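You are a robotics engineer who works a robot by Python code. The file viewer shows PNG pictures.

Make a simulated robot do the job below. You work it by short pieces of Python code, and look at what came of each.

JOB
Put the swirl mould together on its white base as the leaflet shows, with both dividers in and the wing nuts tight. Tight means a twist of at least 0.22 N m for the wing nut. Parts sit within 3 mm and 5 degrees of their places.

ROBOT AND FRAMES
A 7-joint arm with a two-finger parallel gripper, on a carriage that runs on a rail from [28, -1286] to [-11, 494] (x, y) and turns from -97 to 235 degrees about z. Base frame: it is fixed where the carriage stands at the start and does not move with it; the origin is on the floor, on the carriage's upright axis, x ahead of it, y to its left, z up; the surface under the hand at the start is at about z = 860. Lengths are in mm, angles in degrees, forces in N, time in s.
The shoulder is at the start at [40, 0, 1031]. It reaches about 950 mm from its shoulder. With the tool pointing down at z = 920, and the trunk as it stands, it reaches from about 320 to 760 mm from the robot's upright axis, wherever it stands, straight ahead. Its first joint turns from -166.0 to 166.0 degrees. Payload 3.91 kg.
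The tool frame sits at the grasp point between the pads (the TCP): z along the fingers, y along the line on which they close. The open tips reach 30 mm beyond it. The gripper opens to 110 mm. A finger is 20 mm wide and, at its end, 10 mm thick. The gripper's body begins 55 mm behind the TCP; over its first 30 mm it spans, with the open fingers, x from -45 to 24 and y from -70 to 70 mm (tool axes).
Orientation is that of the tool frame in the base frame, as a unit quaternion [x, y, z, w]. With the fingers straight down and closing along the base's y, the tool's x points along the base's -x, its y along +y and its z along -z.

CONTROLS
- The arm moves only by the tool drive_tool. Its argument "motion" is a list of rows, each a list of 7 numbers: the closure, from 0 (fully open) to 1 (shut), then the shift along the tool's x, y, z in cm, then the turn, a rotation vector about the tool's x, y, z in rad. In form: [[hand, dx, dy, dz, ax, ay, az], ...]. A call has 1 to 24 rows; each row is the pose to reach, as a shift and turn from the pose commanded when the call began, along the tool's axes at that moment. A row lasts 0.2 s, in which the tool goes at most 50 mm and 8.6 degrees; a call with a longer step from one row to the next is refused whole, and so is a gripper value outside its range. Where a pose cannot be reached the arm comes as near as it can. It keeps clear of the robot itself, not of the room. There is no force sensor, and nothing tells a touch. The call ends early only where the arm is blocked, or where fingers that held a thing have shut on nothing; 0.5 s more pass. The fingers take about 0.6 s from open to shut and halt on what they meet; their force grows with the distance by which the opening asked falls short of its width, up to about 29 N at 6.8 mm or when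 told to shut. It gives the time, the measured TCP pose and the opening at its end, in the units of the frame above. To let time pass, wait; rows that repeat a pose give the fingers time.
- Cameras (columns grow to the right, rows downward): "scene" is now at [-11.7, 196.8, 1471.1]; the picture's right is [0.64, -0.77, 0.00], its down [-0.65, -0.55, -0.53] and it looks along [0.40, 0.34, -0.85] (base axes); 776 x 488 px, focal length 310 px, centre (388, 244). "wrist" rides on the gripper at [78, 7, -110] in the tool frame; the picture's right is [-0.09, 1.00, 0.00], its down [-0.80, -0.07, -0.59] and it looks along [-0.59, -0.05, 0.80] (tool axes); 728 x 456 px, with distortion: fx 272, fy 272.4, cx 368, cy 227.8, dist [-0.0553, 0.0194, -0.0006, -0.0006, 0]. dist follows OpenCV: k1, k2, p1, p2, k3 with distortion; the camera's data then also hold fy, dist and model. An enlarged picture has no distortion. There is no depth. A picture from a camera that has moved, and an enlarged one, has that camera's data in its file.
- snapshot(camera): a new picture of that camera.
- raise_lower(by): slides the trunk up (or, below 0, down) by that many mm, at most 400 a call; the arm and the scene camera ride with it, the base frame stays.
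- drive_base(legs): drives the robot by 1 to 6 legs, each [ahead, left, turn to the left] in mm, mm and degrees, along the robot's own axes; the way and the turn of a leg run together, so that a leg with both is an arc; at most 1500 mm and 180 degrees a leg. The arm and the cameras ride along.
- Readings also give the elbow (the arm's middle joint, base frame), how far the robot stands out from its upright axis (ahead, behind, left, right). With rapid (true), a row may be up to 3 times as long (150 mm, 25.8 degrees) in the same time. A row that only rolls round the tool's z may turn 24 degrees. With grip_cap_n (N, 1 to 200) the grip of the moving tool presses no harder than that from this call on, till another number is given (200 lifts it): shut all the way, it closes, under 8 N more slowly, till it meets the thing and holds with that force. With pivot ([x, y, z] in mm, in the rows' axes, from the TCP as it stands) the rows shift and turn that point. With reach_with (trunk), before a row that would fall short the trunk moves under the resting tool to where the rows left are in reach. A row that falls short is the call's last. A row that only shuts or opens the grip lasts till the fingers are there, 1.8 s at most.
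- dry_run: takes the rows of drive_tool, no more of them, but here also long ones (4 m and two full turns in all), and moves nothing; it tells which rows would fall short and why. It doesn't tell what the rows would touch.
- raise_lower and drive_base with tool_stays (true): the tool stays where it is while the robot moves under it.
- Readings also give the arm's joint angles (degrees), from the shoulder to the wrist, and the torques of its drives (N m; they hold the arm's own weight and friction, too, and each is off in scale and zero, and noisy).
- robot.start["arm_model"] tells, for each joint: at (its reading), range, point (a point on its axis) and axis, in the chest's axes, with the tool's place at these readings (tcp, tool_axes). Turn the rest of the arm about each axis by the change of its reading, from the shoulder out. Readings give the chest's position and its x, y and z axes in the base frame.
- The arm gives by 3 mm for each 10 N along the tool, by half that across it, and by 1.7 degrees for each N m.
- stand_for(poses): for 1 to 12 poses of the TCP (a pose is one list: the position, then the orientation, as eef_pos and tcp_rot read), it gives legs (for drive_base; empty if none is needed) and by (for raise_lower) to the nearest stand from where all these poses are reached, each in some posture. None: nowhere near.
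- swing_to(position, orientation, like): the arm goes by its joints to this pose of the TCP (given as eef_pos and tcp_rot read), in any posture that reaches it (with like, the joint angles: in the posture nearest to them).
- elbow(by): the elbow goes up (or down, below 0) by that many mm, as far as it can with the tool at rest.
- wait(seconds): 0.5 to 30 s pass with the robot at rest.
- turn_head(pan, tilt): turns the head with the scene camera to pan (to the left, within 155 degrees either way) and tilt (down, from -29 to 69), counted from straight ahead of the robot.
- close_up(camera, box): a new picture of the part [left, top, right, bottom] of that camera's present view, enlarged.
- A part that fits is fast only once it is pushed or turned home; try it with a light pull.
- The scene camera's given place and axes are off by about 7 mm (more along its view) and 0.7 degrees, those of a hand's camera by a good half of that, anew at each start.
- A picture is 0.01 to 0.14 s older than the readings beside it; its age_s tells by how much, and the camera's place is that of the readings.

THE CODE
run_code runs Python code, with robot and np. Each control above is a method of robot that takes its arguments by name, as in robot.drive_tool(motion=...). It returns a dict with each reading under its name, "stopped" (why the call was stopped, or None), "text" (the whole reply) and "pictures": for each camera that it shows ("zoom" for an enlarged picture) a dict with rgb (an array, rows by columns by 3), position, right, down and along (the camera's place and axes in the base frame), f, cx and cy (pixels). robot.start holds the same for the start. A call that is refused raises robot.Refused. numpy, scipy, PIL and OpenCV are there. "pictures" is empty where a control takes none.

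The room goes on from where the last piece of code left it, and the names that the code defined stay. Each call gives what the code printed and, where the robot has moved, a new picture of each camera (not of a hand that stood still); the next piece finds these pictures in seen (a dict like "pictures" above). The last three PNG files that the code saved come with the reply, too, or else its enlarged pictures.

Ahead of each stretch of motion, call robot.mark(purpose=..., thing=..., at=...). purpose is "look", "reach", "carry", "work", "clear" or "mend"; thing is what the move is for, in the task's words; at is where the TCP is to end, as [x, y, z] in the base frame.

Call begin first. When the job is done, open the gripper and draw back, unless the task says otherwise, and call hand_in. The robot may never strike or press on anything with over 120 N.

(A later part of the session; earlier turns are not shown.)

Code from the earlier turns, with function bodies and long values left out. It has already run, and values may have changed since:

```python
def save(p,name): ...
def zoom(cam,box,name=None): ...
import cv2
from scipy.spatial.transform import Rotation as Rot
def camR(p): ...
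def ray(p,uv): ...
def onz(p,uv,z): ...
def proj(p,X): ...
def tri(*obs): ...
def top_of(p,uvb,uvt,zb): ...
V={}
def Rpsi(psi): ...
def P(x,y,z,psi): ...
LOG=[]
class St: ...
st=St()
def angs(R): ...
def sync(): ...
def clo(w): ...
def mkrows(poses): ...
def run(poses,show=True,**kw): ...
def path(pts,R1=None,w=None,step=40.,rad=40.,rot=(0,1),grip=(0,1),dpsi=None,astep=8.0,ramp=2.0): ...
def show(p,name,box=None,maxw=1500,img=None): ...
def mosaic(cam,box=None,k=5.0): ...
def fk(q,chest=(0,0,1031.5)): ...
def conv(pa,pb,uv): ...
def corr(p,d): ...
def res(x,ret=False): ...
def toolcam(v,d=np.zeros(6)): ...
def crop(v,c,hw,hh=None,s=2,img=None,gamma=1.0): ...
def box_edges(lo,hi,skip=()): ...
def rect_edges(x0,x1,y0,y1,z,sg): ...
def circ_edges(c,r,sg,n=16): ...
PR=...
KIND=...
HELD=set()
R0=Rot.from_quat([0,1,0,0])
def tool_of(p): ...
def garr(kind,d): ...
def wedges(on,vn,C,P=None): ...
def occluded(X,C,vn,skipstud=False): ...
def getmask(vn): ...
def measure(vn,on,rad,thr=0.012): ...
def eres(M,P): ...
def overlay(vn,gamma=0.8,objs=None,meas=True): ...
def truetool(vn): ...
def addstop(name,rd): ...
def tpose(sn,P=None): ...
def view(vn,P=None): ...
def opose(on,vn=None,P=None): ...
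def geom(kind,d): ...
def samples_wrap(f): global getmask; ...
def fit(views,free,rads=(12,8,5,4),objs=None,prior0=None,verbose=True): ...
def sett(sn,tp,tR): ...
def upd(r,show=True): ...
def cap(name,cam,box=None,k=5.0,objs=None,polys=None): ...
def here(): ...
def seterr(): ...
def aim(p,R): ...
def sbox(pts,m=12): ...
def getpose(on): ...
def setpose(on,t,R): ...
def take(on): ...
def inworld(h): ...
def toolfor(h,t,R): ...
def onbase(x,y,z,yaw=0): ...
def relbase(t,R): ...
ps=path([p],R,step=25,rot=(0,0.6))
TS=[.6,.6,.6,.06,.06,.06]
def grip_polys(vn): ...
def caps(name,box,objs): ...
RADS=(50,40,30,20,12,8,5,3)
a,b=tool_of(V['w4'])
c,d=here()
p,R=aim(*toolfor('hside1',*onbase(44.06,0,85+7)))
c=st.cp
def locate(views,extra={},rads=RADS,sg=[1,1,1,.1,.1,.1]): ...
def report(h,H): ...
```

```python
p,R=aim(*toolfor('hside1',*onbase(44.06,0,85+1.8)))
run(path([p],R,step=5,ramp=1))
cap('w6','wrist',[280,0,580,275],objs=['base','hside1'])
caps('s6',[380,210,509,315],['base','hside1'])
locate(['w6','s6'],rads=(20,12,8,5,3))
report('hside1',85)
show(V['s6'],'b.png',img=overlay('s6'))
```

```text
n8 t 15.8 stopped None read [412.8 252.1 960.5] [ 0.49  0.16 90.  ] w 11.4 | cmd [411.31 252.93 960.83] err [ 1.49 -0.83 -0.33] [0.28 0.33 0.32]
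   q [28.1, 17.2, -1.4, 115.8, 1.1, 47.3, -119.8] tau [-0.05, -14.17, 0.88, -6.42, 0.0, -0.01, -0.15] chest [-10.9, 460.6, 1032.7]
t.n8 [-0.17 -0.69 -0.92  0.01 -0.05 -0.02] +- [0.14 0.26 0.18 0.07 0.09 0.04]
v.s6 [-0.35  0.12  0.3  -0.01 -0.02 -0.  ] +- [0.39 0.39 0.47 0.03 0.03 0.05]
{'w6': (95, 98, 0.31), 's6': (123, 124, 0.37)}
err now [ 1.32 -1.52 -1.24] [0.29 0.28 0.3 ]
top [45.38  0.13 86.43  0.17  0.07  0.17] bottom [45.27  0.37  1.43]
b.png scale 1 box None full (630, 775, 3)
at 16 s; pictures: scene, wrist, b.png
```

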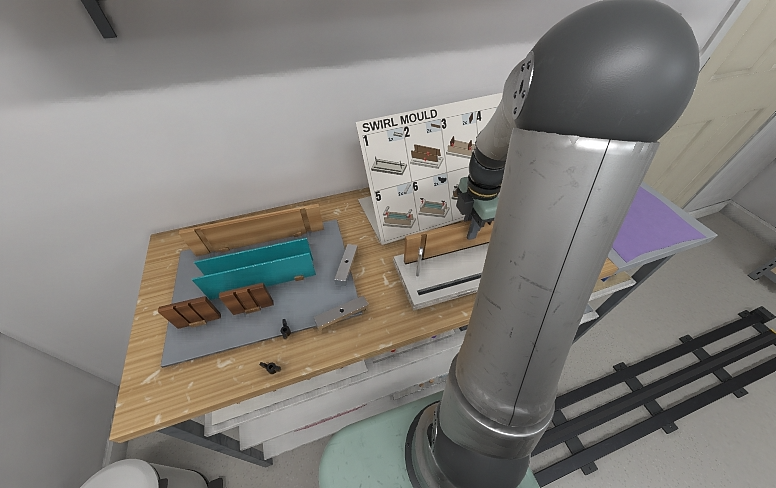

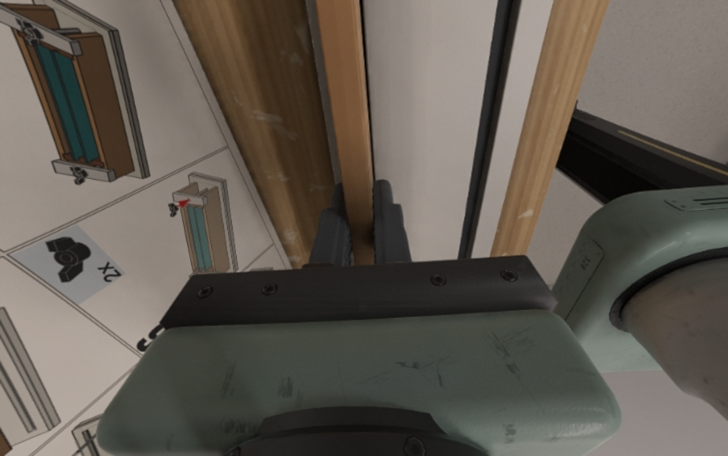

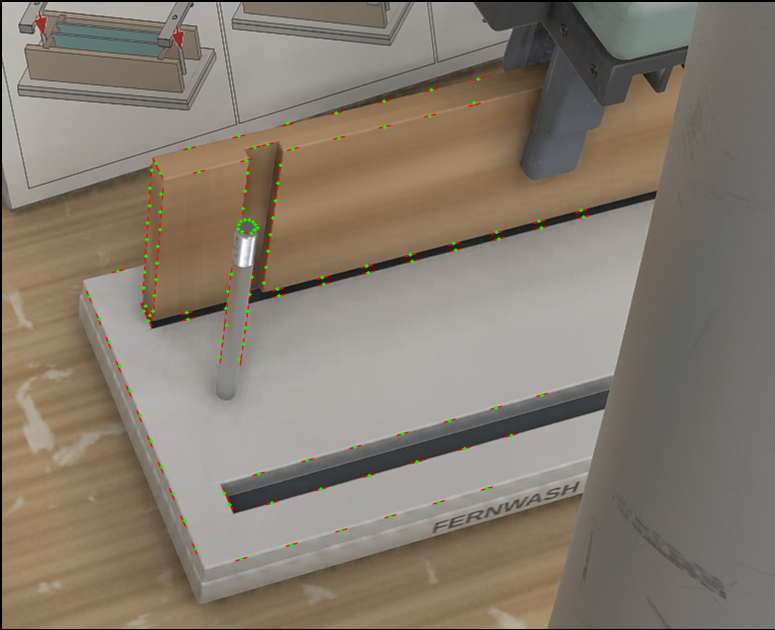

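```python
RC=Rot.from_euler('z',0.458,degrees=True);CH=np.array([-11.0,460.6,1032.8])
def fkw(q):
    p,R=fk(q,(0,0,0));return RC.apply(p)+CH,RC*R
def jac(q):
    p,R=fkw(q);J=np.zeros((6,7))
    for i in range(7):
        qq=np.array(q,float);qq[i]+=1e-3;p2,R2=fkw(qq);J[:,i]=np.r_[p2-p,(R2*R.inv()).as_rotvec(degrees=True)]/1e-3
    return J
for sn,i in(('3',4),('n6',5),('n7',6),('n8',7)):
    L=LOG[i];q=np.array(L['joint angles']);J=jac(q);p,R=tpose(sn);cp,cR=L['cmd']
    e=np.r_[p-cp,(R*cR.inv()).as_rotvec(degrees=True)];Jp=np.linalg.pinv(J)
    pf,Rf=fkw(q)
    print(sn,'dq err',Jp@e,' dq for 5 down',Jp@[0,0,-5,0,0,0],'fk-true',pf-p,(Rf*R.inv()).as_rotvec(degrees=True))
cp0,cR0=LOG[6]['cmd'];print('last cmd dq',Jp@np.r_[cp-cp0,(cR*cR0.inv()).as_rotvec(degrees=True)])
p0,R0_=tpose('n7');print('last true dq',Jp@np.r_[p-p0,(R*R0_.inv()).as_rotvec(degrees=True)])
print(J);print(np.linalg.svd(J)[2][-1])
```

```text
3 dq err [ 0.09  0.4   0.02 -0.76  0.12  0.85 -0.21]  dq for 5 down [-0.02  0.27 -0.05  0.38 -0.07 -0.64  0.06] fk-true [-0.9   0.39  2.13] [ 0.1  -0.11 -0.03]
n6 dq err [ 0.35  0.05  0.13  0.12  0.28 -0.14 -0.28]  dq for 5 down [-0.04  0.35 -0.07  0.25 -0.1  -0.59  0.07] fk-true [-1.13  0.67  1.88] [-0.01 -0.11  0.1 ]
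n7 dq err [ 0.18  0.29 -0.02 -0.26  0.02  0.22 -0.34]  dq for 5 down [ 0.01  0.46  0.01  0.3   0.03 -0.76 -0.03] fk-true [-0.64  0.43  2.27] [-0.06 -0.01  0.12]
n8 dq err [ 0.21  0.52  0.07 -0.54  0.14  0.41 -0.53]  dq for 5 down [ 0.01  0.47  0.01  0.29  0.02 -0.75 -0.02] fk-true [-0.65  0.08  2.21] [-0.01 -0.05  0.09]
last cmd dq [-0.24  0.45 -0.04  0.29 -0.18 -0.78  0.47]
last true dq [-0.21  0.68  0.05  0.01 -0.07 -0.59  0.28]
[[-3.66 -1.1   3.66 -6.47  1.3  -3.11 -0.  ]
 [-6.68  0.58  6.71  3.54  2.28  1.77  0.  ]
 [ 0.   -7.62 -0.04 -5.03  0.02  0.02  0.  ]
 [-0.    0.46  0.26  0.48  0.64  0.5  -0.  ]
 [-0.    0.89 -0.14  0.87 -0.36  0.87  0.01]
 [-1.    0.    0.96 -0.01 -0.68  0.01 -1.  ]]
[ 0.61 -0.    0.7   0.   -0.28 -0.    0.26]
at 16 s; pictures: none, as the robot has not moved
```

```python
def tilted(x,y,z,tilt,yaw,piv):
    """pose of a part whose point piv (base axes, from its top centre) is at (x,y,z) on the base, tilted about the base's x"""
    t,Rb=onbase(x,y,z);T=Rb*Rot.from_euler('x',tilt,degrees=True)
    return t-T.apply(piv),T*Rot.from_euler('z',yaw,degrees=True)
def corners(h,L,H):
    t,R=inworld(h);print('top',relbase(t,R),'corners',*[relbase(t+R.apply([0,s*L/2,-H]),R)[:3] for s in(1,-1)])
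FKO=np.array([-0.65,0.25,2.2]);FKR=Rot.from_rotvec([-0.02,-0.05,0.09],degrees=True)
def fkinit():
    p,R=fkw(st.r['joint angles']);p=p+np.array([0,0,st.r['chest position'][2]-CH[2]]);sett(st.sn,p-FKO,FKR.inv()*R);return PR['t.'+st.sn].copy()
def locate(views,extra={},rads=(30,20,12,8,5,3),sg=[.6,.6,.6,.08,.08,.08],objs=None):
    f=fkinit();fr={'t.'+st.sn:sg};pr={'t.'+st.sn:f*[.8,.8,.8,.5,.5,.5]}
    for v in views:
        if V[v]['cam']=='scene': fr['v.'+v]=[.5,.5,.5,.05,.05,.05];pr['v.'+v]=PR['v.s2']
    fr.update(extra)
    fit(views,fr,rads=rads,prior0=pr,objs=objs);print('fit-fk',PR['t.'+st.sn]-f);seterr()
p,R=aim(*toolfor('hside1',*tilted(44.0,159.0,0.4,-0.9,0,[0,160,-85])))
run([(p,R,1.0)])
cap('w7','wrist',[280,0,580,275],objs=['base','hside1'])
caps('s7',[380,210,509,315],['base','hside1'])
locate(['w7','s7']);corners('hside1',320,85)
```

```text
n9 t 16.5 stopped None read [410.6 250.5 962.8] [-0.89 -0.08 89.59] w 11.4 | cmd [409.94 252.93 962.32] err [ 0.66 -2.43  0.48] [-0.03  0.16  0.09]
   q [27.4, 16.5, -1.8, 116.5, -0.2, 46.6, -118.2] tau [-0.39, -14.54, 0.86, -6.44, -0.04, 0.02, -0.09] chest [-11.1, 460.7, 1032.8]
t.n9 [-0.12  0.35 -1.18  0.09  0.04 -0.01] +- [0.13 0.24 0.16 0.06 0.07 0.04]
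v.s7 [-0.26  0.15  0.3  -0.01 -0.01 -0.  ] +- [0.39 0.39 0.47 0.03 0.03 0.05]
{'w7': (87, 89, 0.38), 's7': (119, 121, 0.31)}
fit-fk [-0.   -0.26  0.21 -0.05 -0.05  0.01]
err now [ 0.54 -2.08 -0.7 ] [0.06 0.2  0.08]
top [43.2  -0.16 88.45 -1.13 -0.08 -0.22] corners [ 43.93 158.13   0.3 ] [  42.7  -161.81    6.63]
at 16 s; pictures: scene, wrist, 234_zoom.png, 235_zoom.png, 236_zoom.png
```

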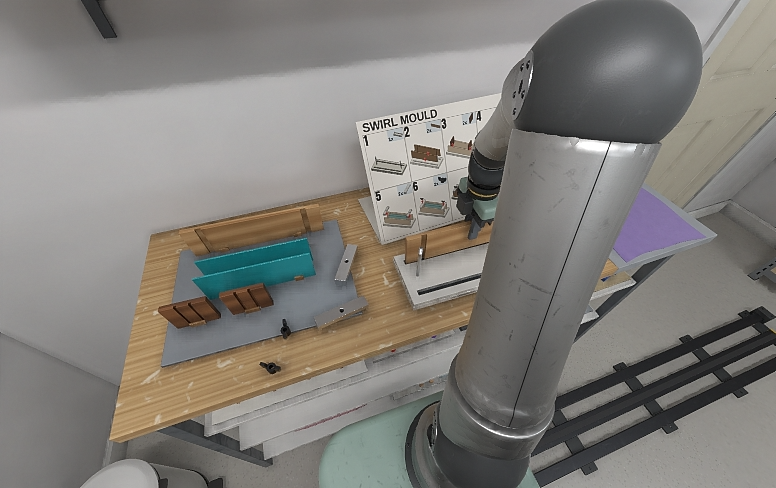

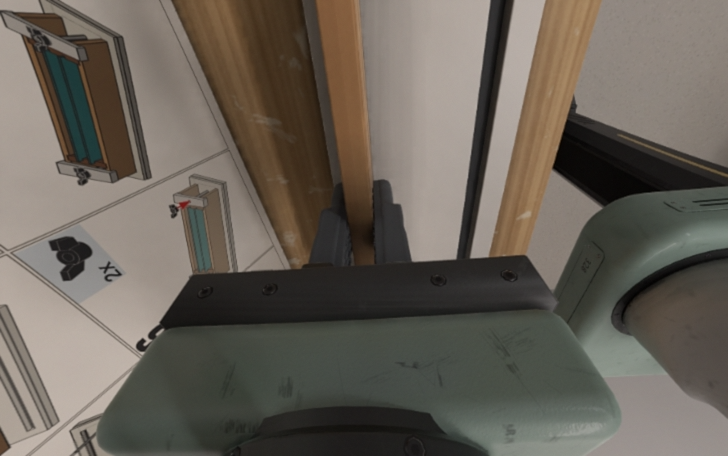

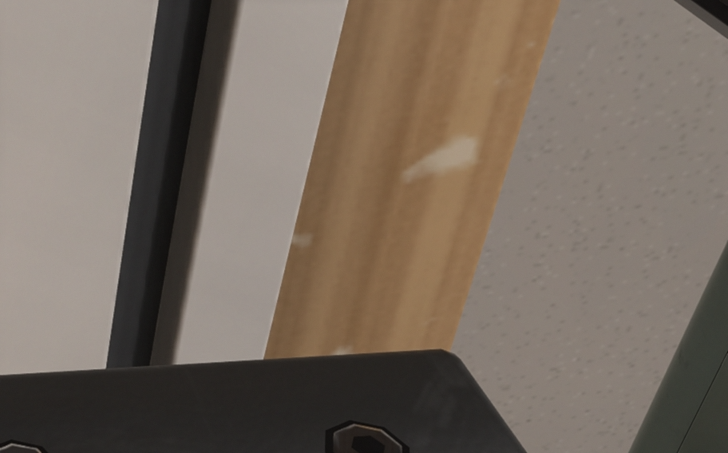

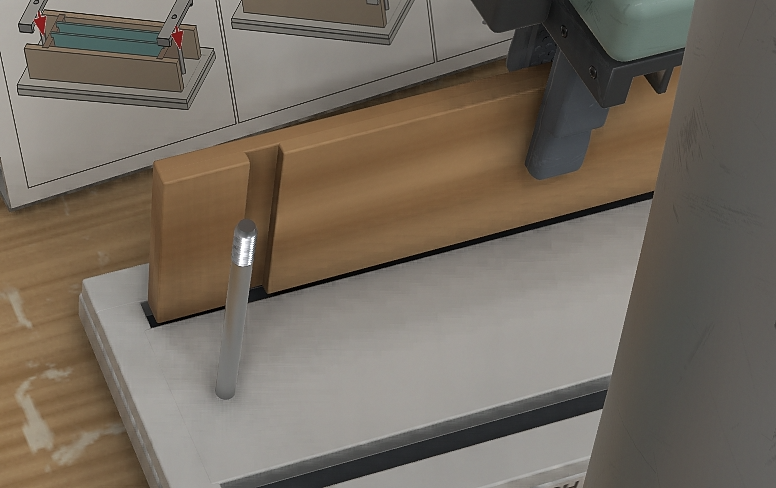

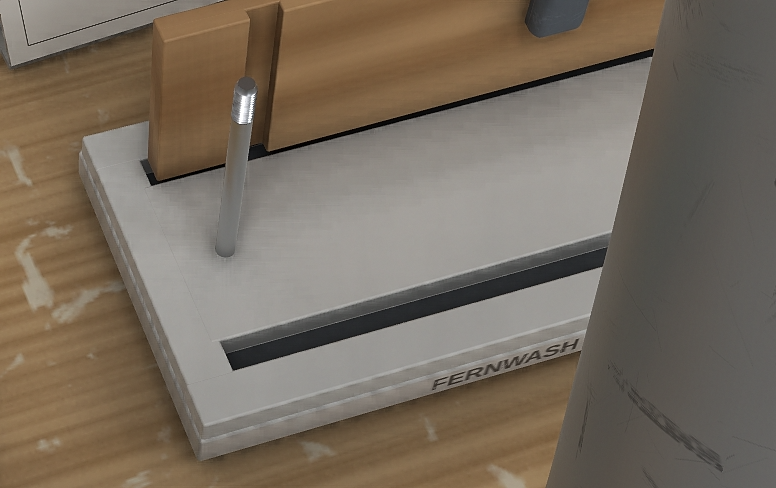

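```python
c=st.cp.copy();R=st.cR
run([(c+[0,0,-1.5],R,1.0),(c+[0.1,0.7,-3.2],R,1.0),(c+[0.2,1.7,-4.5],R,1.0)])
cap('w8','wrist',[280,0,580,275],objs=['base','hside1'])
caps('s8',[380,210,509,315],['base','hside1'])
locate(['w8','s8']);corners('hside1',320,85)
show(V['s8'],'b.png',img=overlay('s8'))
```

```text
n10 t 17.3 stopped None read [411.9 252.7 957.6] [-0.73 -0.08 89.68] w 11.4 | cmd [410.14 254.63 957.82] err [ 1.76 -1.93 -0.22] [0.13 0.16 0.17]
   q [27.2, 16.9, -1.7, 116.8, -0.2, 46.0, -117.9] tau [-0.46, -13.92, 1.05, -6.35, 0.02, -0.09, -0.11] chest [-11.0, 460.7, 1032.8]
t.n10 [-0.57  0.42 -0.51  0.03  0.08 -0.03] +- [0.12 0.24 0.17 0.06 0.07 0.04]
v.s8 [-0.31  0.16  0.26 -0.   -0.01 -0.  ] +- [0.39 0.39 0.47 0.03 0.03 0.05]
{'w8': (93, 94, 0.28), 's8': (111, 112, 0.31)}
fit-fk [ 0.27 -0.25  0.22 -0.02 -0.09  0.07]
err now [ 1.18 -1.51 -0.72] [0.15 0.23 0.14]
top [44.05  2.09 83.92 -1.04 -0.05 -0.16] corners [ 44.57 160.52  -3.96] [  43.66 -159.42    1.83]
b.png scale 1 box None full (630, 775, 3)
at 17 s; pictures: scene, wrist, b.png
```

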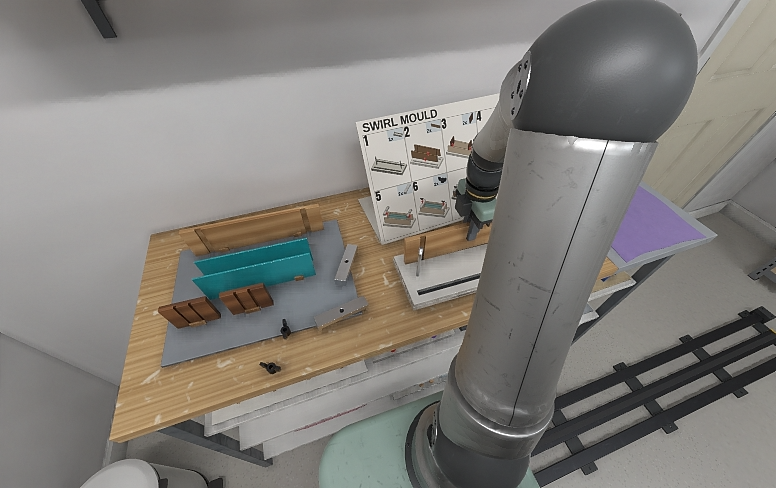

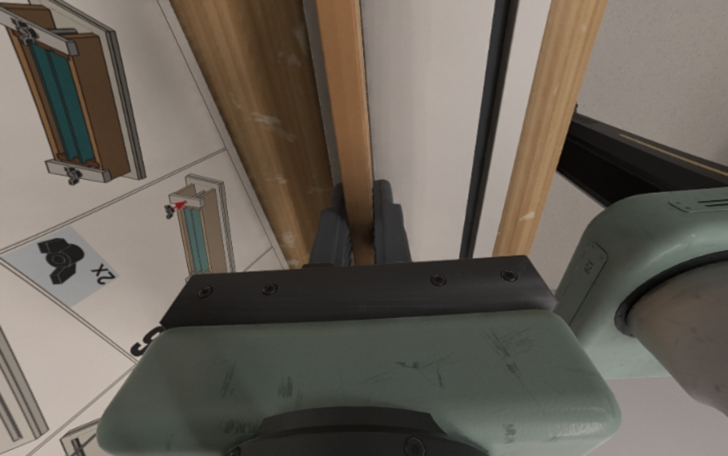

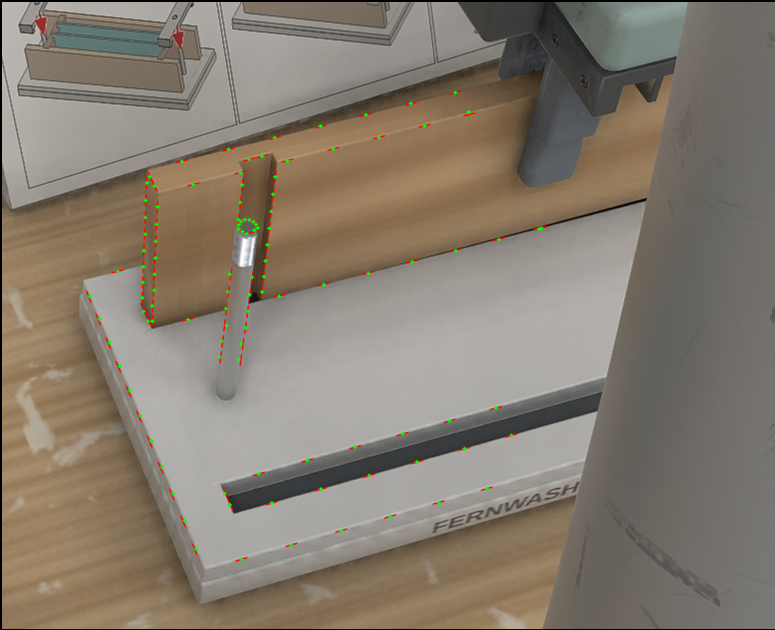

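```python
ps=[aim(*toolfor('hside1',*tilted(44.1,160.3,z,tl,0,[0,160,-85])))+(1.0,) for z,tl in((-5,-0.5),(-7,0),(-10,0),(-12.5,0))]
run(ps)
cap('w9','wrist',[280,0,580,275],objs=['base','hside1'])
caps('s9',[380,210,509,315],['base','hside1'])
locate(['w9','s9']);corners('hside1',320,85)
show(V['s9'],'b.png',img=overlay('s9'))
```

```text
n11 t 18.4 stopped None read [411.3 251.3 949.6] [ 0.41  0.08 89.76] w 11.6 | cmd [410.18 253.07 946.38] err [ 1.12 -1.77  3.22] [0.23 0.27 0.09]
   q [28.1, 18.2, -1.4, 116.7, 1.0, 45.4, -119.4] tau [-0.95, -12.19, 1.02, -4.19, 0.08, -0.28, -0.09] chest [-11.2, 460.7, 1032.9]
t.n11 [ 0.24  0.37 -1.6  -0.01  0.03 -0.09] +- [0.11 0.25 0.16 0.06 0.07 0.04]
v.s9 [-0.25  0.12  0.28  0.   -0.   -0.01] +- [0.39 0.39 0.47 0.03 0.03 0.05]
{'w9': (82, 85, 0.3), 's9': (104, 106, 0.24)}
fit-fk [ 0.21  0.18  0.41 -0.01 -0.06  0.04]
err now [ 1.35 -1.4   1.62] [0.22 0.3  0.  ]
top [44.28  0.4  74.84  0.06  0.07 -0.14] corners [ 44.56 160.5   -9.98] [  43.8  -159.5   -10.33]
b.png scale 1 box None full (630, 775, 3)
at 18 s; pictures: scene, wrist, b.png
```

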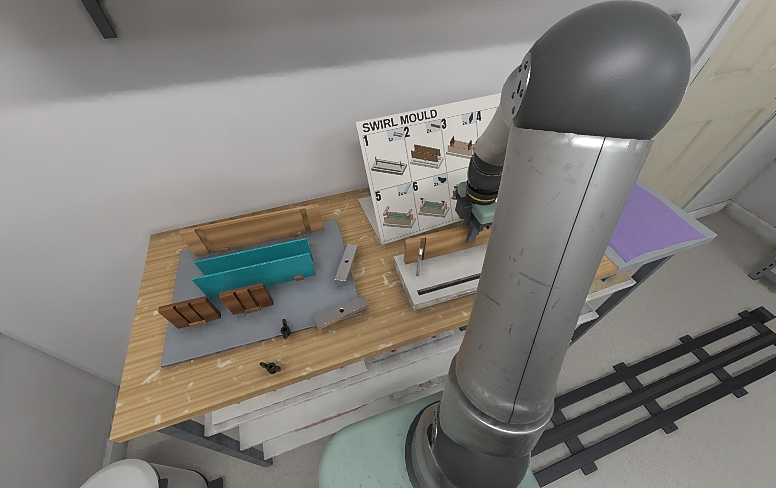

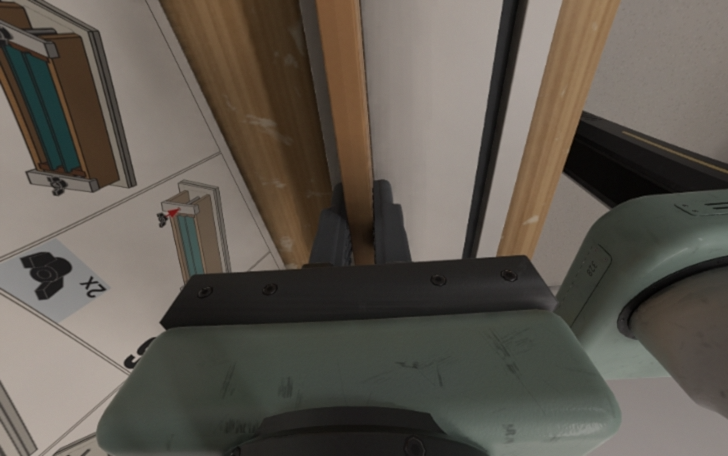

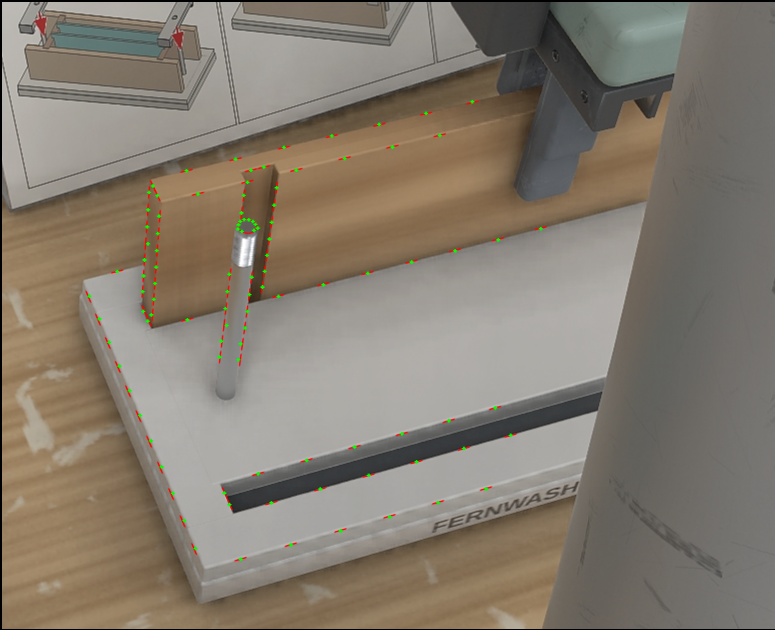

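```python
def drop(on):
    setpose(on,*inworld('h'+on))
drop('side1')
c=st.cp.copy()
robot.mark(purpose='clear',thing='first long side',at=[411,252,1010])
run([(c+[0,0,1.5],st.cR,clo(30)),(c+[0,0,10],st.cR,clo(30)),(c+[0,0,35],st.cR,clo(30)),(c+[0,0,62],st.cR,clo(30))])
st.ep=np.array([0.6,-1.2,-0.8]);st.eR=Rot.from_rotvec([0.2,0.3,-0.1],degrees=True)
p,R=aim((602.7,734.15,940),Rpsi(88.8))
robot.mark(purpose='reach',thing='second long side',at=[603,734,940])
ps=path([(430,320,1035),(p[0],p[1],1035),p],R,rad=35,rot=(0.1,0.8),step=46,ramp=1.5);print(len(ps))
run(ps+[(p,R,1.0)])
cap('w10','wrist',[280,0,728,275],objs=['side2','div1','div2','end2','nutA','nutB'])
caps('s10',[150,180,345,335],['side2','div1','div2','end1','end2'])
locate(['w10','s10'],{'side2':[1,1,1,.3,1,.3]},rads=RADS)
take('side2')
caps('s10b',[440,205,569,295],['base','side1'])
fit(['s10b'],{'v.s10b':[.5,.5,.5,.05,.05,.05],'side1':[.3,.3,.3,.1,.5,.1]},prior0={'v.s10b':PR['v.s2']});print(relbase(*getpose('side1')))
show(V['w10'],'a.png',img=overlay('w10'));show(V['s10b'],'b.png',img=overlay('s10b'))
```

```text
n12 t 19.8 stopped None read [ 409.5  253.5 1011.1] [ 0.41  0.08 89.76] w 29.9 | cmd [ 410.18  253.07 1008.38] err [-0.68  0.43  2.72] [0.23 0.27 0.09]
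   q [28.0, 12.4, -1.3, 113.1, 0.6, 54.6, -118.9] tau [0.02, -11.8, 0.9, -6.64, 0.01, 0.07, -0.11] chest [-11.1, 460.7, 1032.8]
15
n13 t 23.7 stopped None read [601.1 733.8 942.2] [ 0.    0.16 89.19] w 11.5 | cmd [602.1  735.35 940.8 ] err [-1.   -1.55  1.4 ] [0.2  0.46 0.29]
   q [-18.7, 45.4, 11.1, 71.4, -8.7, 64.2, -58.3] tau [-0.21, -21.78, 1.86, -6.83, 0.03, 0.15, -0.09] chest [-11.1, 460.6, 1032.4]
t.n13 [ 1.04  0.54 -0.53 -0.03 -0.01 -0.1 ] +- [0.1  0.21 0.15 0.06 0.04 0.05]
v.s10 [-0.3  -0.01  0.38  0.    0.    0.  ] +- [0.37 0.38 0.35 0.03 0.03 0.03]
side2 [602.08 733.83 952.28  -0.01  -0.06  -1.19] +- [0.15 0.28 0.27 0.14 0.07 0.09]
{'w10': (119, 125, 0.47), 's10': (330, 335, 0.24)}
fit-fk [ 0.64  0.17  0.29 -0.01 -0.1   0.04]
err now [ 0.04 -1.01  0.87] [0.17 0.46 0.18]
hside2 [ -0.52   0.08  10.6   -0.22  -0.03 -90.27]
v.s10b [-0.24  0.05  0.2   0.01  0.01 -0.02] +- [0.43 0.4  0.46 0.03 0.03 0.04]
side1 [411.35 252.29 960.34   0.05  -0.11  -0.31] +- [0.22 0.26 0.25 0.09 0.35 0.09]
{'s10b': (136, 136, 0.29)}
[44.13  0.35 74.78  0.05 -0.11 -0.14]
a.png scale 0.6418 box None full (1432, 2337, 3)
b.png scale 1 box None full (540, 775, 3)
at 24 s; pictures: scene, wrist, a.png, b.png
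```

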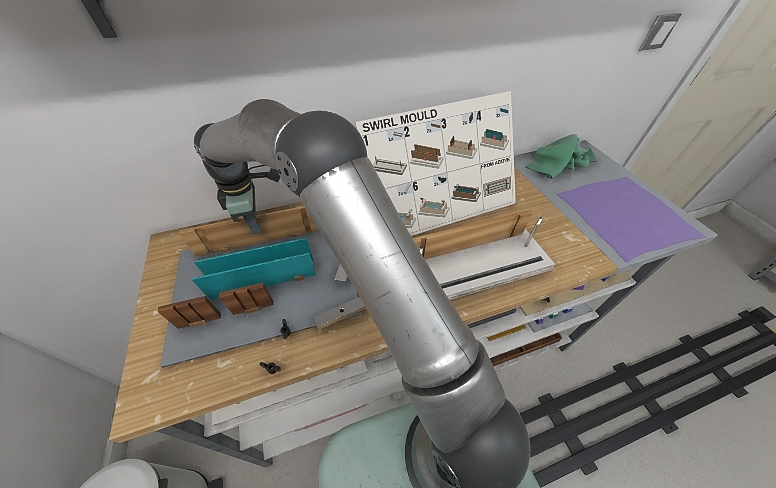

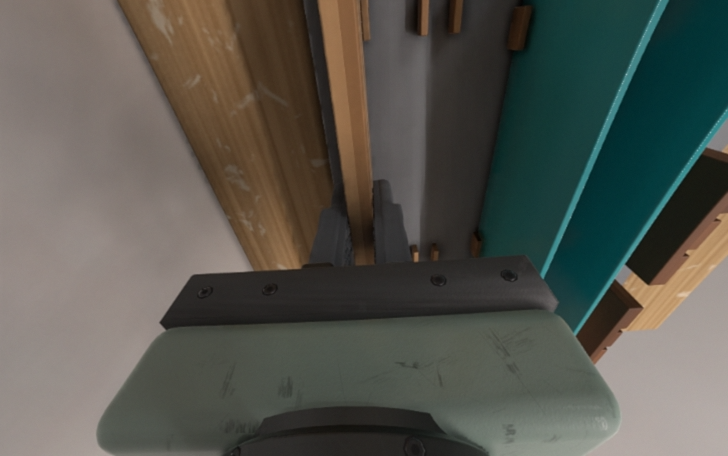

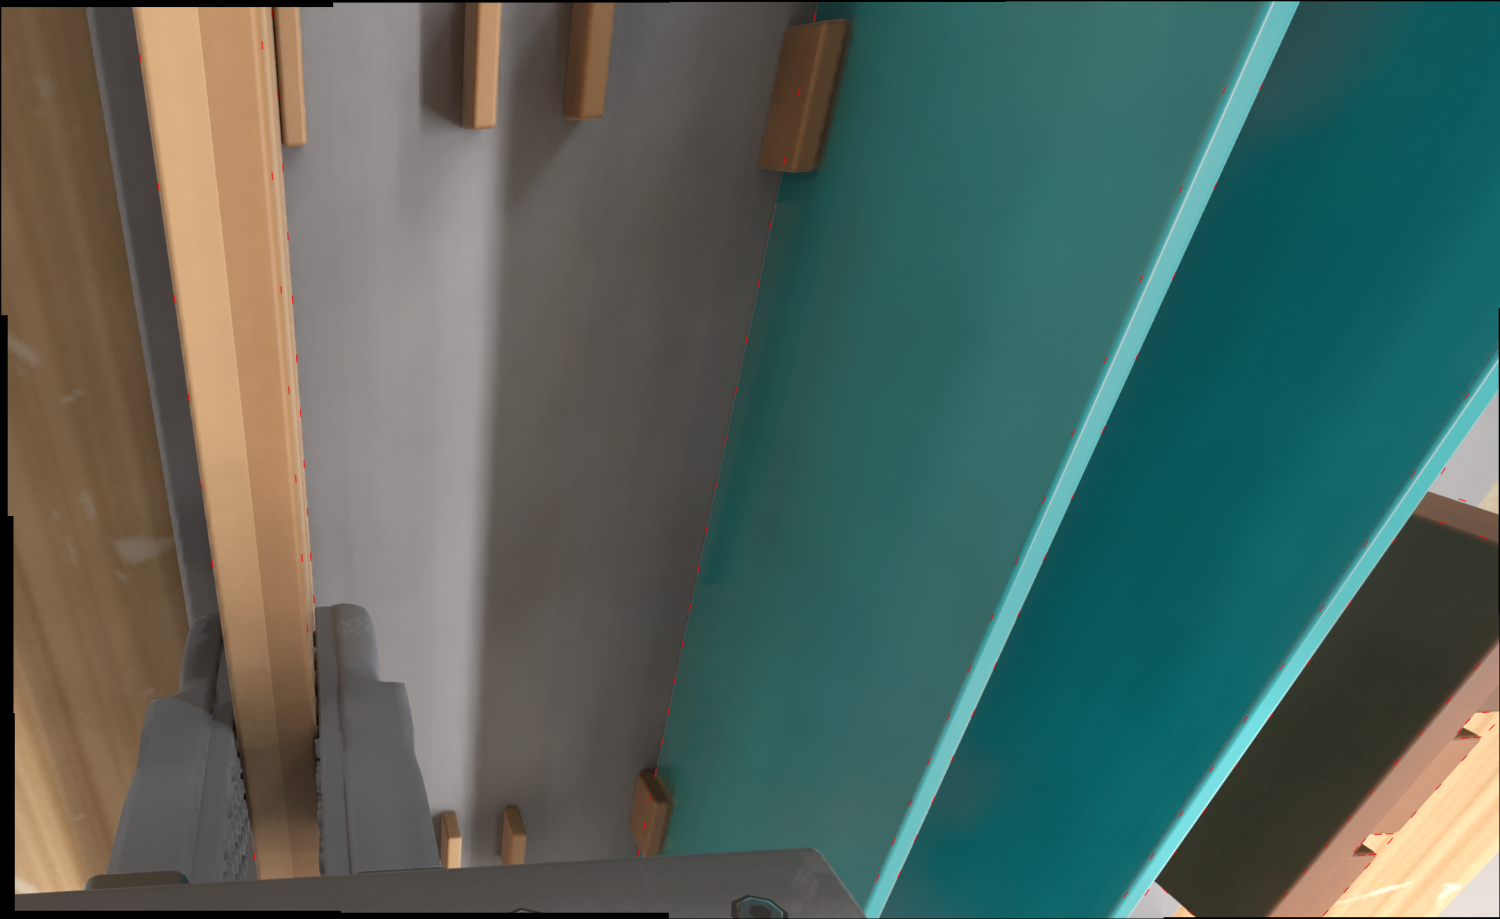

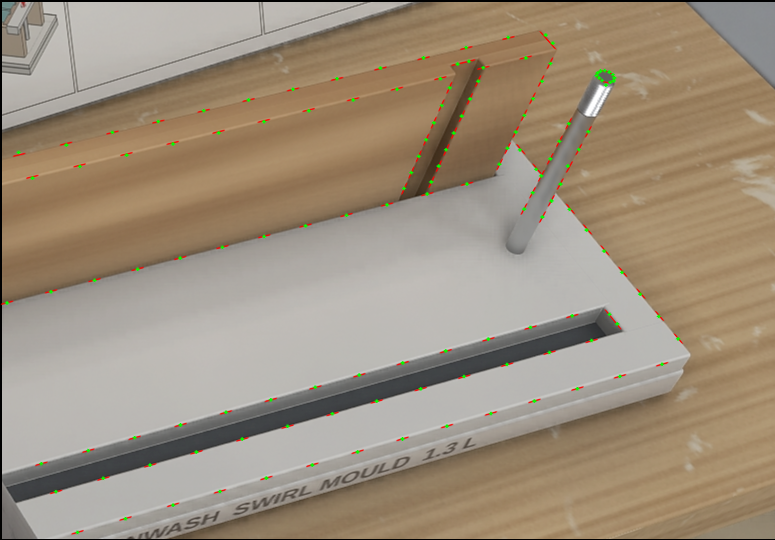

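```python
PR['hside2'][[1,3,5]]=[0.06,-0.04,-89.98]
st.ep=np.array([0.6,-1.6,-0.8]);st.eR=Rot.from_rotvec([0.15,0.22,0.25],degrees=True)
p,R=aim(*toolfor('hside2',*tilted(-44.06,158.7,3.5,-1.0,180,[0,160,-85])))
c=st.cp
ps=path([(c[0],c[1],1095),(430,540,1100),(p[0],p[1],1095),p],R,rad=40,rot=(0.125,0.855),step=45,dpsi=-179,astep=8.4,ramp=1.5)
print(len(ps))
for a,b,g in ps: print(a,angs(b))
print(robot.dry_run(motion=mkrows(ps[::2]))['text'])
```

```text
28
[602.1  735.35 962.75] [-0.2 -0.3 88.9]
[ 602.1   735.35 1006.64] [-0.2 -0.3 88.9]
[ 602.1   735.35 1047.77] [-0.2  -0.29 87.24]
[ 599.14  731.98 1073.95] [-0.17 -0.25 79.1 ]
[ 585.56  716.57 1090.46] [-0.14 -0.21 70.96]
[ 568.18  696.84 1095.76] [-0.1  -0.2  62.82]
[ 550.39  676.66 1096.5 ] [-0.07 -0.19 54.67]
[ 532.61  656.47 1097.02] [-0.03 -0.2  46.53]
[ 514.82  636.28 1097.54] [-0.   -0.23 38.39]
[ 497.03  616.08 1098.05] [ 0.01 -0.26 30.24]
[ 479.24  595.89 1098.57] [ 0.02 -0.31 22.1 ]
[ 461.45  575.7  1099.09] [ 0.02 -0.36 13.96]
[ 444.54  554.79 1099.49] [-0.   -0.42  5.82]
[ 430.47  531.86 1099.56] [-0.04 -0.47 -2.33]
[ 418.65  507.69 1099.37] [ -0.09  -0.53 -10.47]
[ 408.54  482.76 1099.  ] [ -0.16  -0.57 -18.61]
[ 399.09  457.56 1098.56] [ -0.24  -0.61 -26.76]
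[ 389.64  432.36 1098.12] [ -0.34  -0.63 -34.9 ]
[ 380.19  407.17 1097.68] [ -0.45  -0.64 -43.04]
[ 370.75  381.97 1097.24] [ -0.56  -0.63 -51.19]
[ 361.3   356.77 1096.8 ] [ -0.68  -0.59 -59.33]
[ 351.85  331.57 1096.36] [ -0.81  -0.54 -67.47]
[ 342.4   306.37 1095.93] [ -0.92  -0.46 -75.62]
[ 332.99  281.27 1094.37] [ -1.04  -0.35 -83.76]
[ 325.13  260.3  1075.76] [ -1.12  -0.25 -90.45]
[ 322.51  253.31 1032.9 ] [ -1.12  -0.25 -90.45]
[322.51 253.31 989.  ] [ -1.12  -0.25 -90.45]
[322.51 253.31 967.05] [ -1.12  -0.25 -90.45]
every row is in reach
at 24 s; pictures: scene, wrist
```

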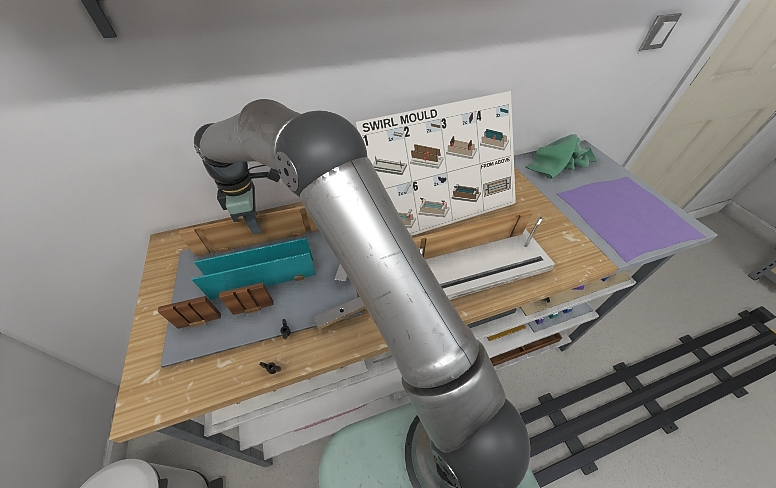

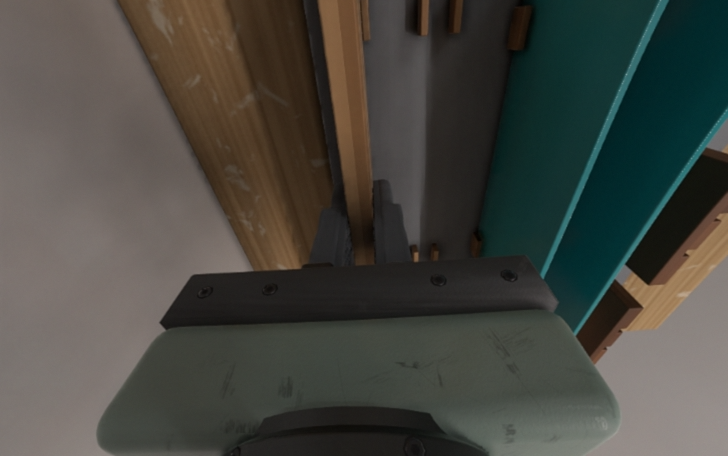

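```python
def soft(ps,d=5.):
    a,b=ps[-2],ps[-1];u=a[0]-b[0];n=np.linalg.norm(u)
    return ps if n<2*d else ps[:-1]+[(b[0]+u/n*d,b[1],b[2]),b]
robot.mark(purpose='carry',thing='second long side',at=[323,252,950])
run(ps[:24]);run(soft(ps[24:]))
cap('w11','wrist',[100,0,480,275],objs=['base','side1','hside2'])
caps('s11',[380,210,509,325],['base','side1','hside2'])
locate(['w11','s11'],{'hside2':[.3,.1,.3,.05,.2,.03]});corners('hside2',320,85)
show(V['w11'],'a.png',img=overlay('w11'));show(V['s11'],'b.png',img=overlay('s11'))
```

```text
n14 t 29.0 stopped None read [ 332.8  279.2 1096.4] [ -0.82   0.12 -83.68] w 11.4 | cmd [ 332.99  281.27 1094.37] err [-0.19 -2.07  2.03] [0.22 0.47 0.08]
   q [6.9, -4.8, -22.7, 118.5, -2.9, 65.6, 55.8] tau [-0.71, -7.45, 1.18, -7.74, -0.11, -0.07, -0.08] chest [-11.0, 460.7, 1032.3]
n15 t 30.4 stopped None read [324.5 251.7 966. ] [ -0.89   0.24 -90.24] w 11.4 | cmd [322.51 253.31 967.05] err [ 1.99 -1.61 -1.05] [0.23 0.5  0.2 ]
   q [11.1, 7.4, -25.6, 129.3, 3.4, 43.6, 51.7] tau [-0.05, -9.74, 0.7, -6.6, 0.0, 0.03, -0.13] chest [-10.9, 460.6, 1032.4]
t.n15 [-0.33  0.17 -0.32 -0.03 -0.07  0.02] +- [0.14 0.32 0.22 0.08 0.07 0.06]
v.s11 [-0.37  0.02  0.2   0.   -0.01 -0.01] +- [0.39 0.38 0.47 0.03 0.03 0.05]
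hside2 [ -0.46   0.14  10.44  -0.07  -0.1  -89.99] +- [0.27 0.05 0.25 0.04 0.14 0.03]
{'w11': (57, 57, 0.48), 's11': (136, 138, 0.35)}
fit-fk [ 0.04 -0.33  0.26  0.01  0.    0.06]
err now [ 1.66 -1.44 -1.37] [0.2  0.43 0.21]
top [-42.88   0.3   90.55  -1.02   0.24 179.95] corners [ -43.37 -161.18    8.42] [-43.12 158.77   2.72]
a.png scale 0.7538 box None full (1429, 1990, 3)
b.png scale 1 box None full (690, 775, 3)
at 30 s; pictures: scene, wrist, a.png, b.png
```

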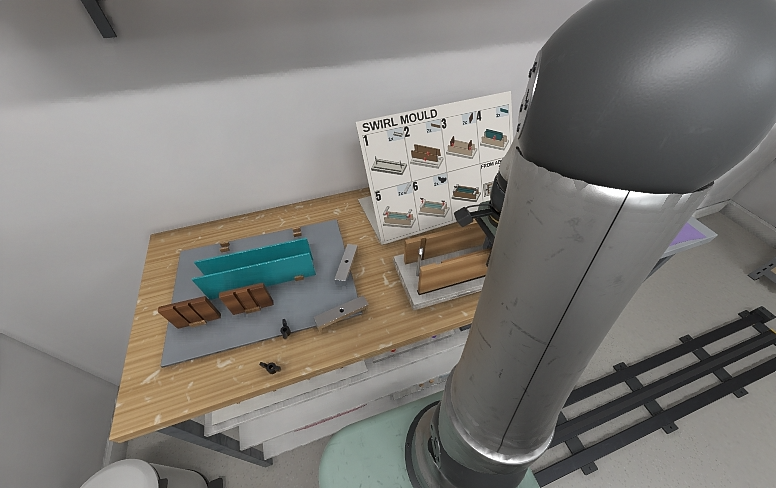

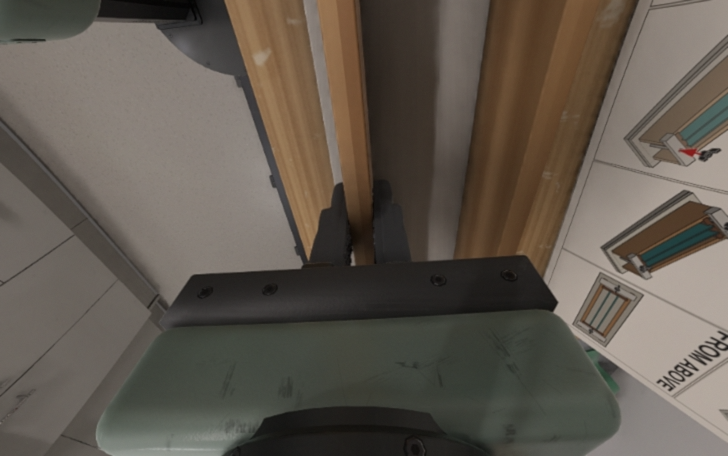

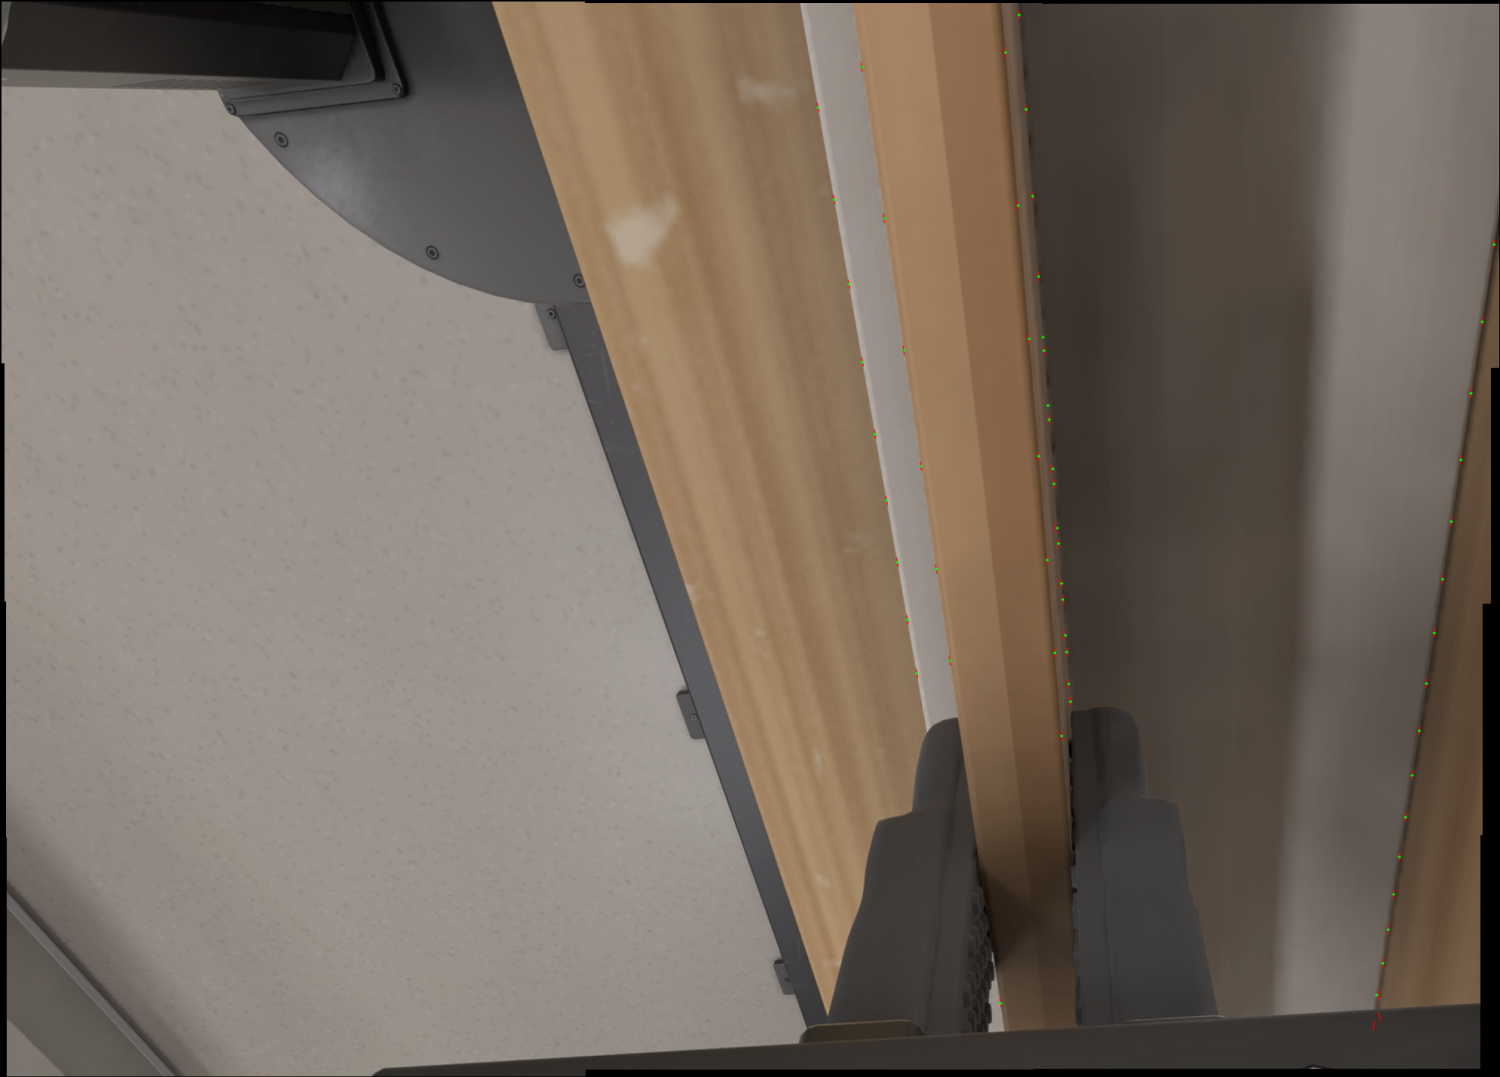

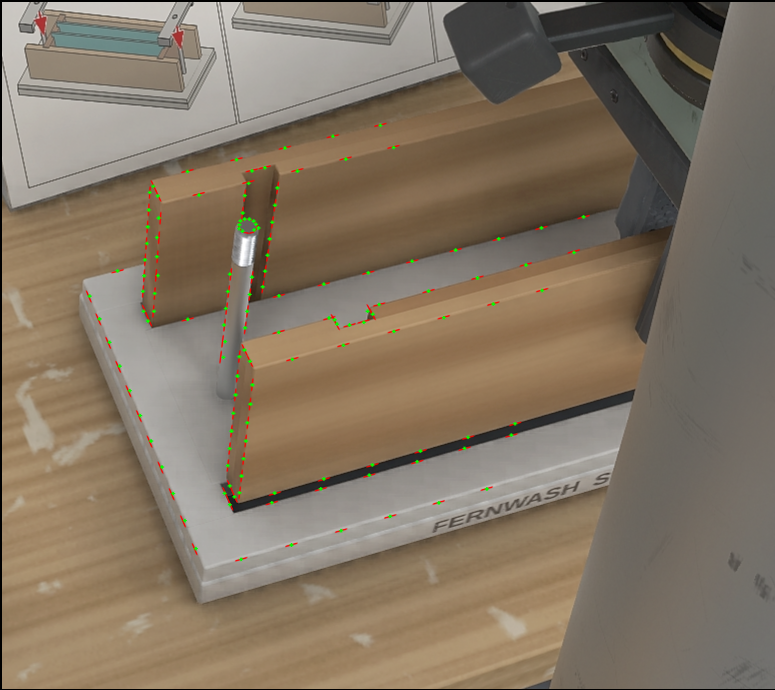

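```python
c=st.cp.copy();R=st.cR
run([(c+[-1.2,0,-1.3],R,1.0),(c+[-1.2,0.1,-3.0],R,1.0),(c+[-1.2,0.6,-4.8],R,1.0),(c+[-1.15,1.3,-6.3],R,1.0)])
cap('w12','wrist',[280,0,650,275],objs=['base','side1','hside2'])
caps('s12',[380,210,509,325],['base','side1','hside2'])
locate(['w12','s12']);corners('hside2',320,85)
show(V['s12'],'b.png',img=overlay('s12'))
```

```text
n16 t 31.4 stopped None read [322.3 253.4 961.1] [ -0.97   0.16 -90.24] w 11.4 | cmd [321.36 254.61 960.75] err [ 0.94 -1.21  0.35] [0.15 0.42 0.2 ]
   q [11.2, 7.8, -25.6, 129.9, 3.7, 42.6, 51.4] tau [-0.56, -9.42, 0.25, -6.06, 0.04, 0.0, -0.07] chest [-11.0, 460.6, 1032.3]
t.n16 [ 0.51 -1.01 -0.19  0.01  0.01 -0.02] +- [0.12 0.22 0.12 0.07 0.07 0.05]
v.s12 [-0.37  0.    0.31  0.01 -0.01 -0.01] +- [0.39 0.38 0.47 0.03 0.03 0.05]
{'w12': (77, 85, 0.58), 's12': (135, 136, 0.33)}
fit-fk [ 0.08 -0.31  0.74  0.02  0.03  0.07]
err now [ 1.46 -2.23  0.16] [0.16 0.43 0.18]
top [-44.24   0.82  85.78  -1.05   0.24 179.92] corners [ -44.81 -160.72    3.74] [-44.38 159.23  -2.15]
b.png scale 1 box None full (690, 775, 3)
at 31 s; pictures: scene, wrist, b.png
```

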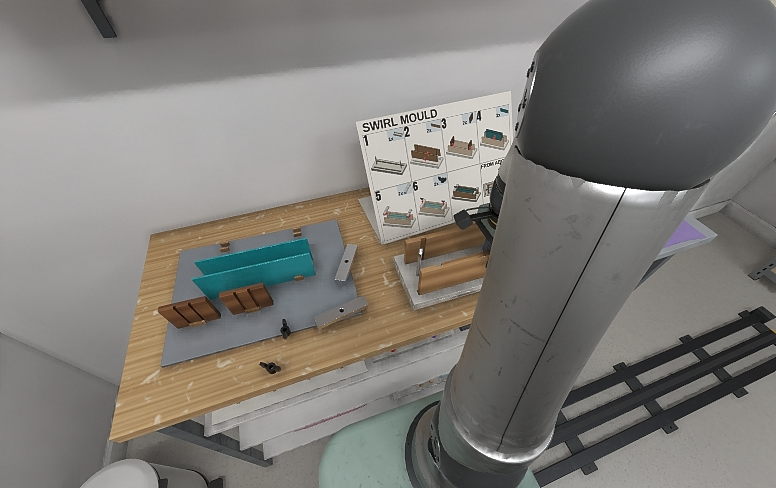

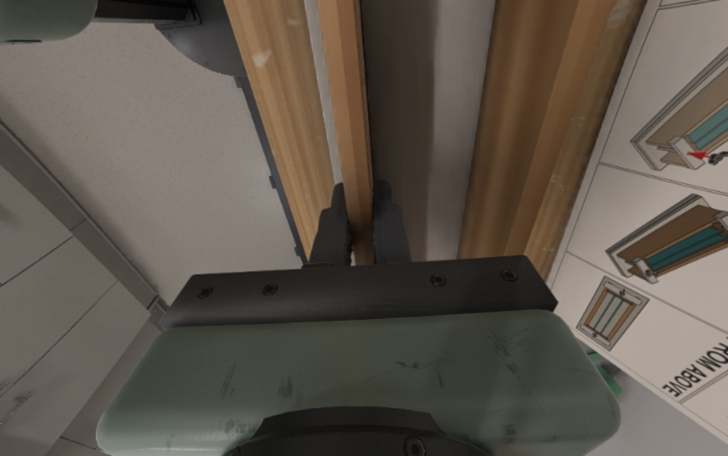

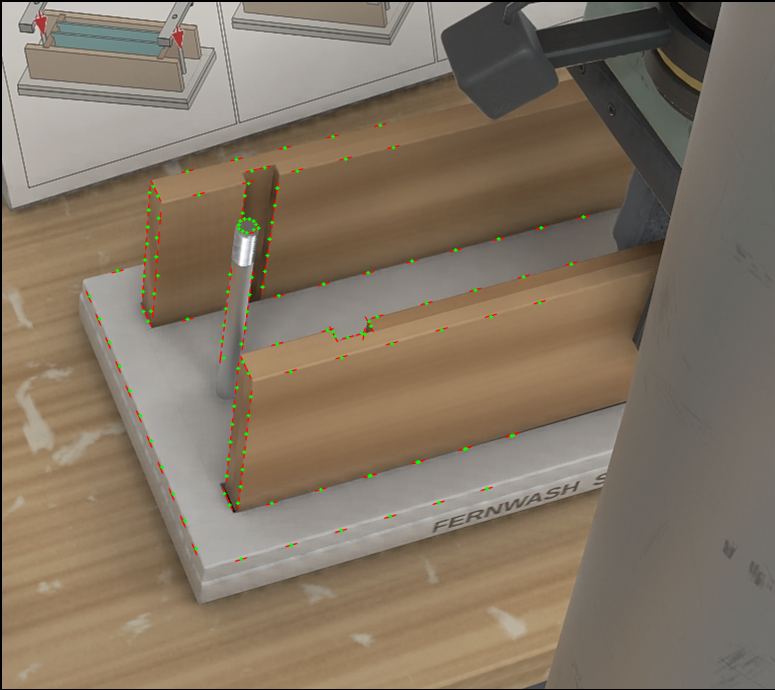

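```python
st.ep=np.array([1.45,-1.9,-0.9])
ps=[aim(*toolfor('hside2',*tilted(-44.1,y,z,tl,180,[0,160,-85])))+(1.0,) for y,z,tl in((160.5,-3.5,-1.0),(160.4,-5,-0.5),(160.2,-7,0),(160.1,-10,0),(160.1,-12.5,0))]
run(ps)
cap('w13','wrist',[280,0,650,275],objs=['base','side1','hside2'])
caps('s13',[380,210,509,325],['base','side1','hside2'])
locate(['w13','s13']);corners('hside2',320,85)
show(V['s13'],'b.png',img=overlay('s13'))
```

```text
n17 t 32.7 stopped None read [322.8 254.1 956. ] [ -0.57  -0.24 -90.24] w 11.8 | cmd [321.55 253.76 948.52] err [1.25 0.34 7.48] [-0.5   0.26  0.12]
   q [11.7, 8.5, -25.5, 130.3, 5.0, 41.4, 50.0] tau [0.79, -2.82, -1.02, -1.58, -0.56, -0.19, -0.13] chest [-11.1, 460.7, 1032.1]
t.n17 [ 0.13 -1.61 -1.01 -0.07 -0.02  0.  ] +- [0.12 0.25 0.12 0.07 0.07 0.05]
v.s13 [-0.32 -0.1   0.24  0.01 -0.01 -0.01] +- [0.39 0.38 0.47 0.03 0.03 0.05]
{'w13': (68, 73, 0.61), 's13': (132, 133, 0.52)}
fit-fk [-0.21  0.25  0.94  0.05  0.06  0.06]
err now [ 1.38 -1.27  6.47] [-0.57  0.24  0.12]
top [-44.2    0.87  79.86  -0.73  -0.19 179.94] corners [ -44.09 -160.2    -3.09] [-43.74 159.77  -7.17]
b.png scale 1 box None full (690, 775, 3)
at 33 s; pictures: scene, wrist, b.png
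```

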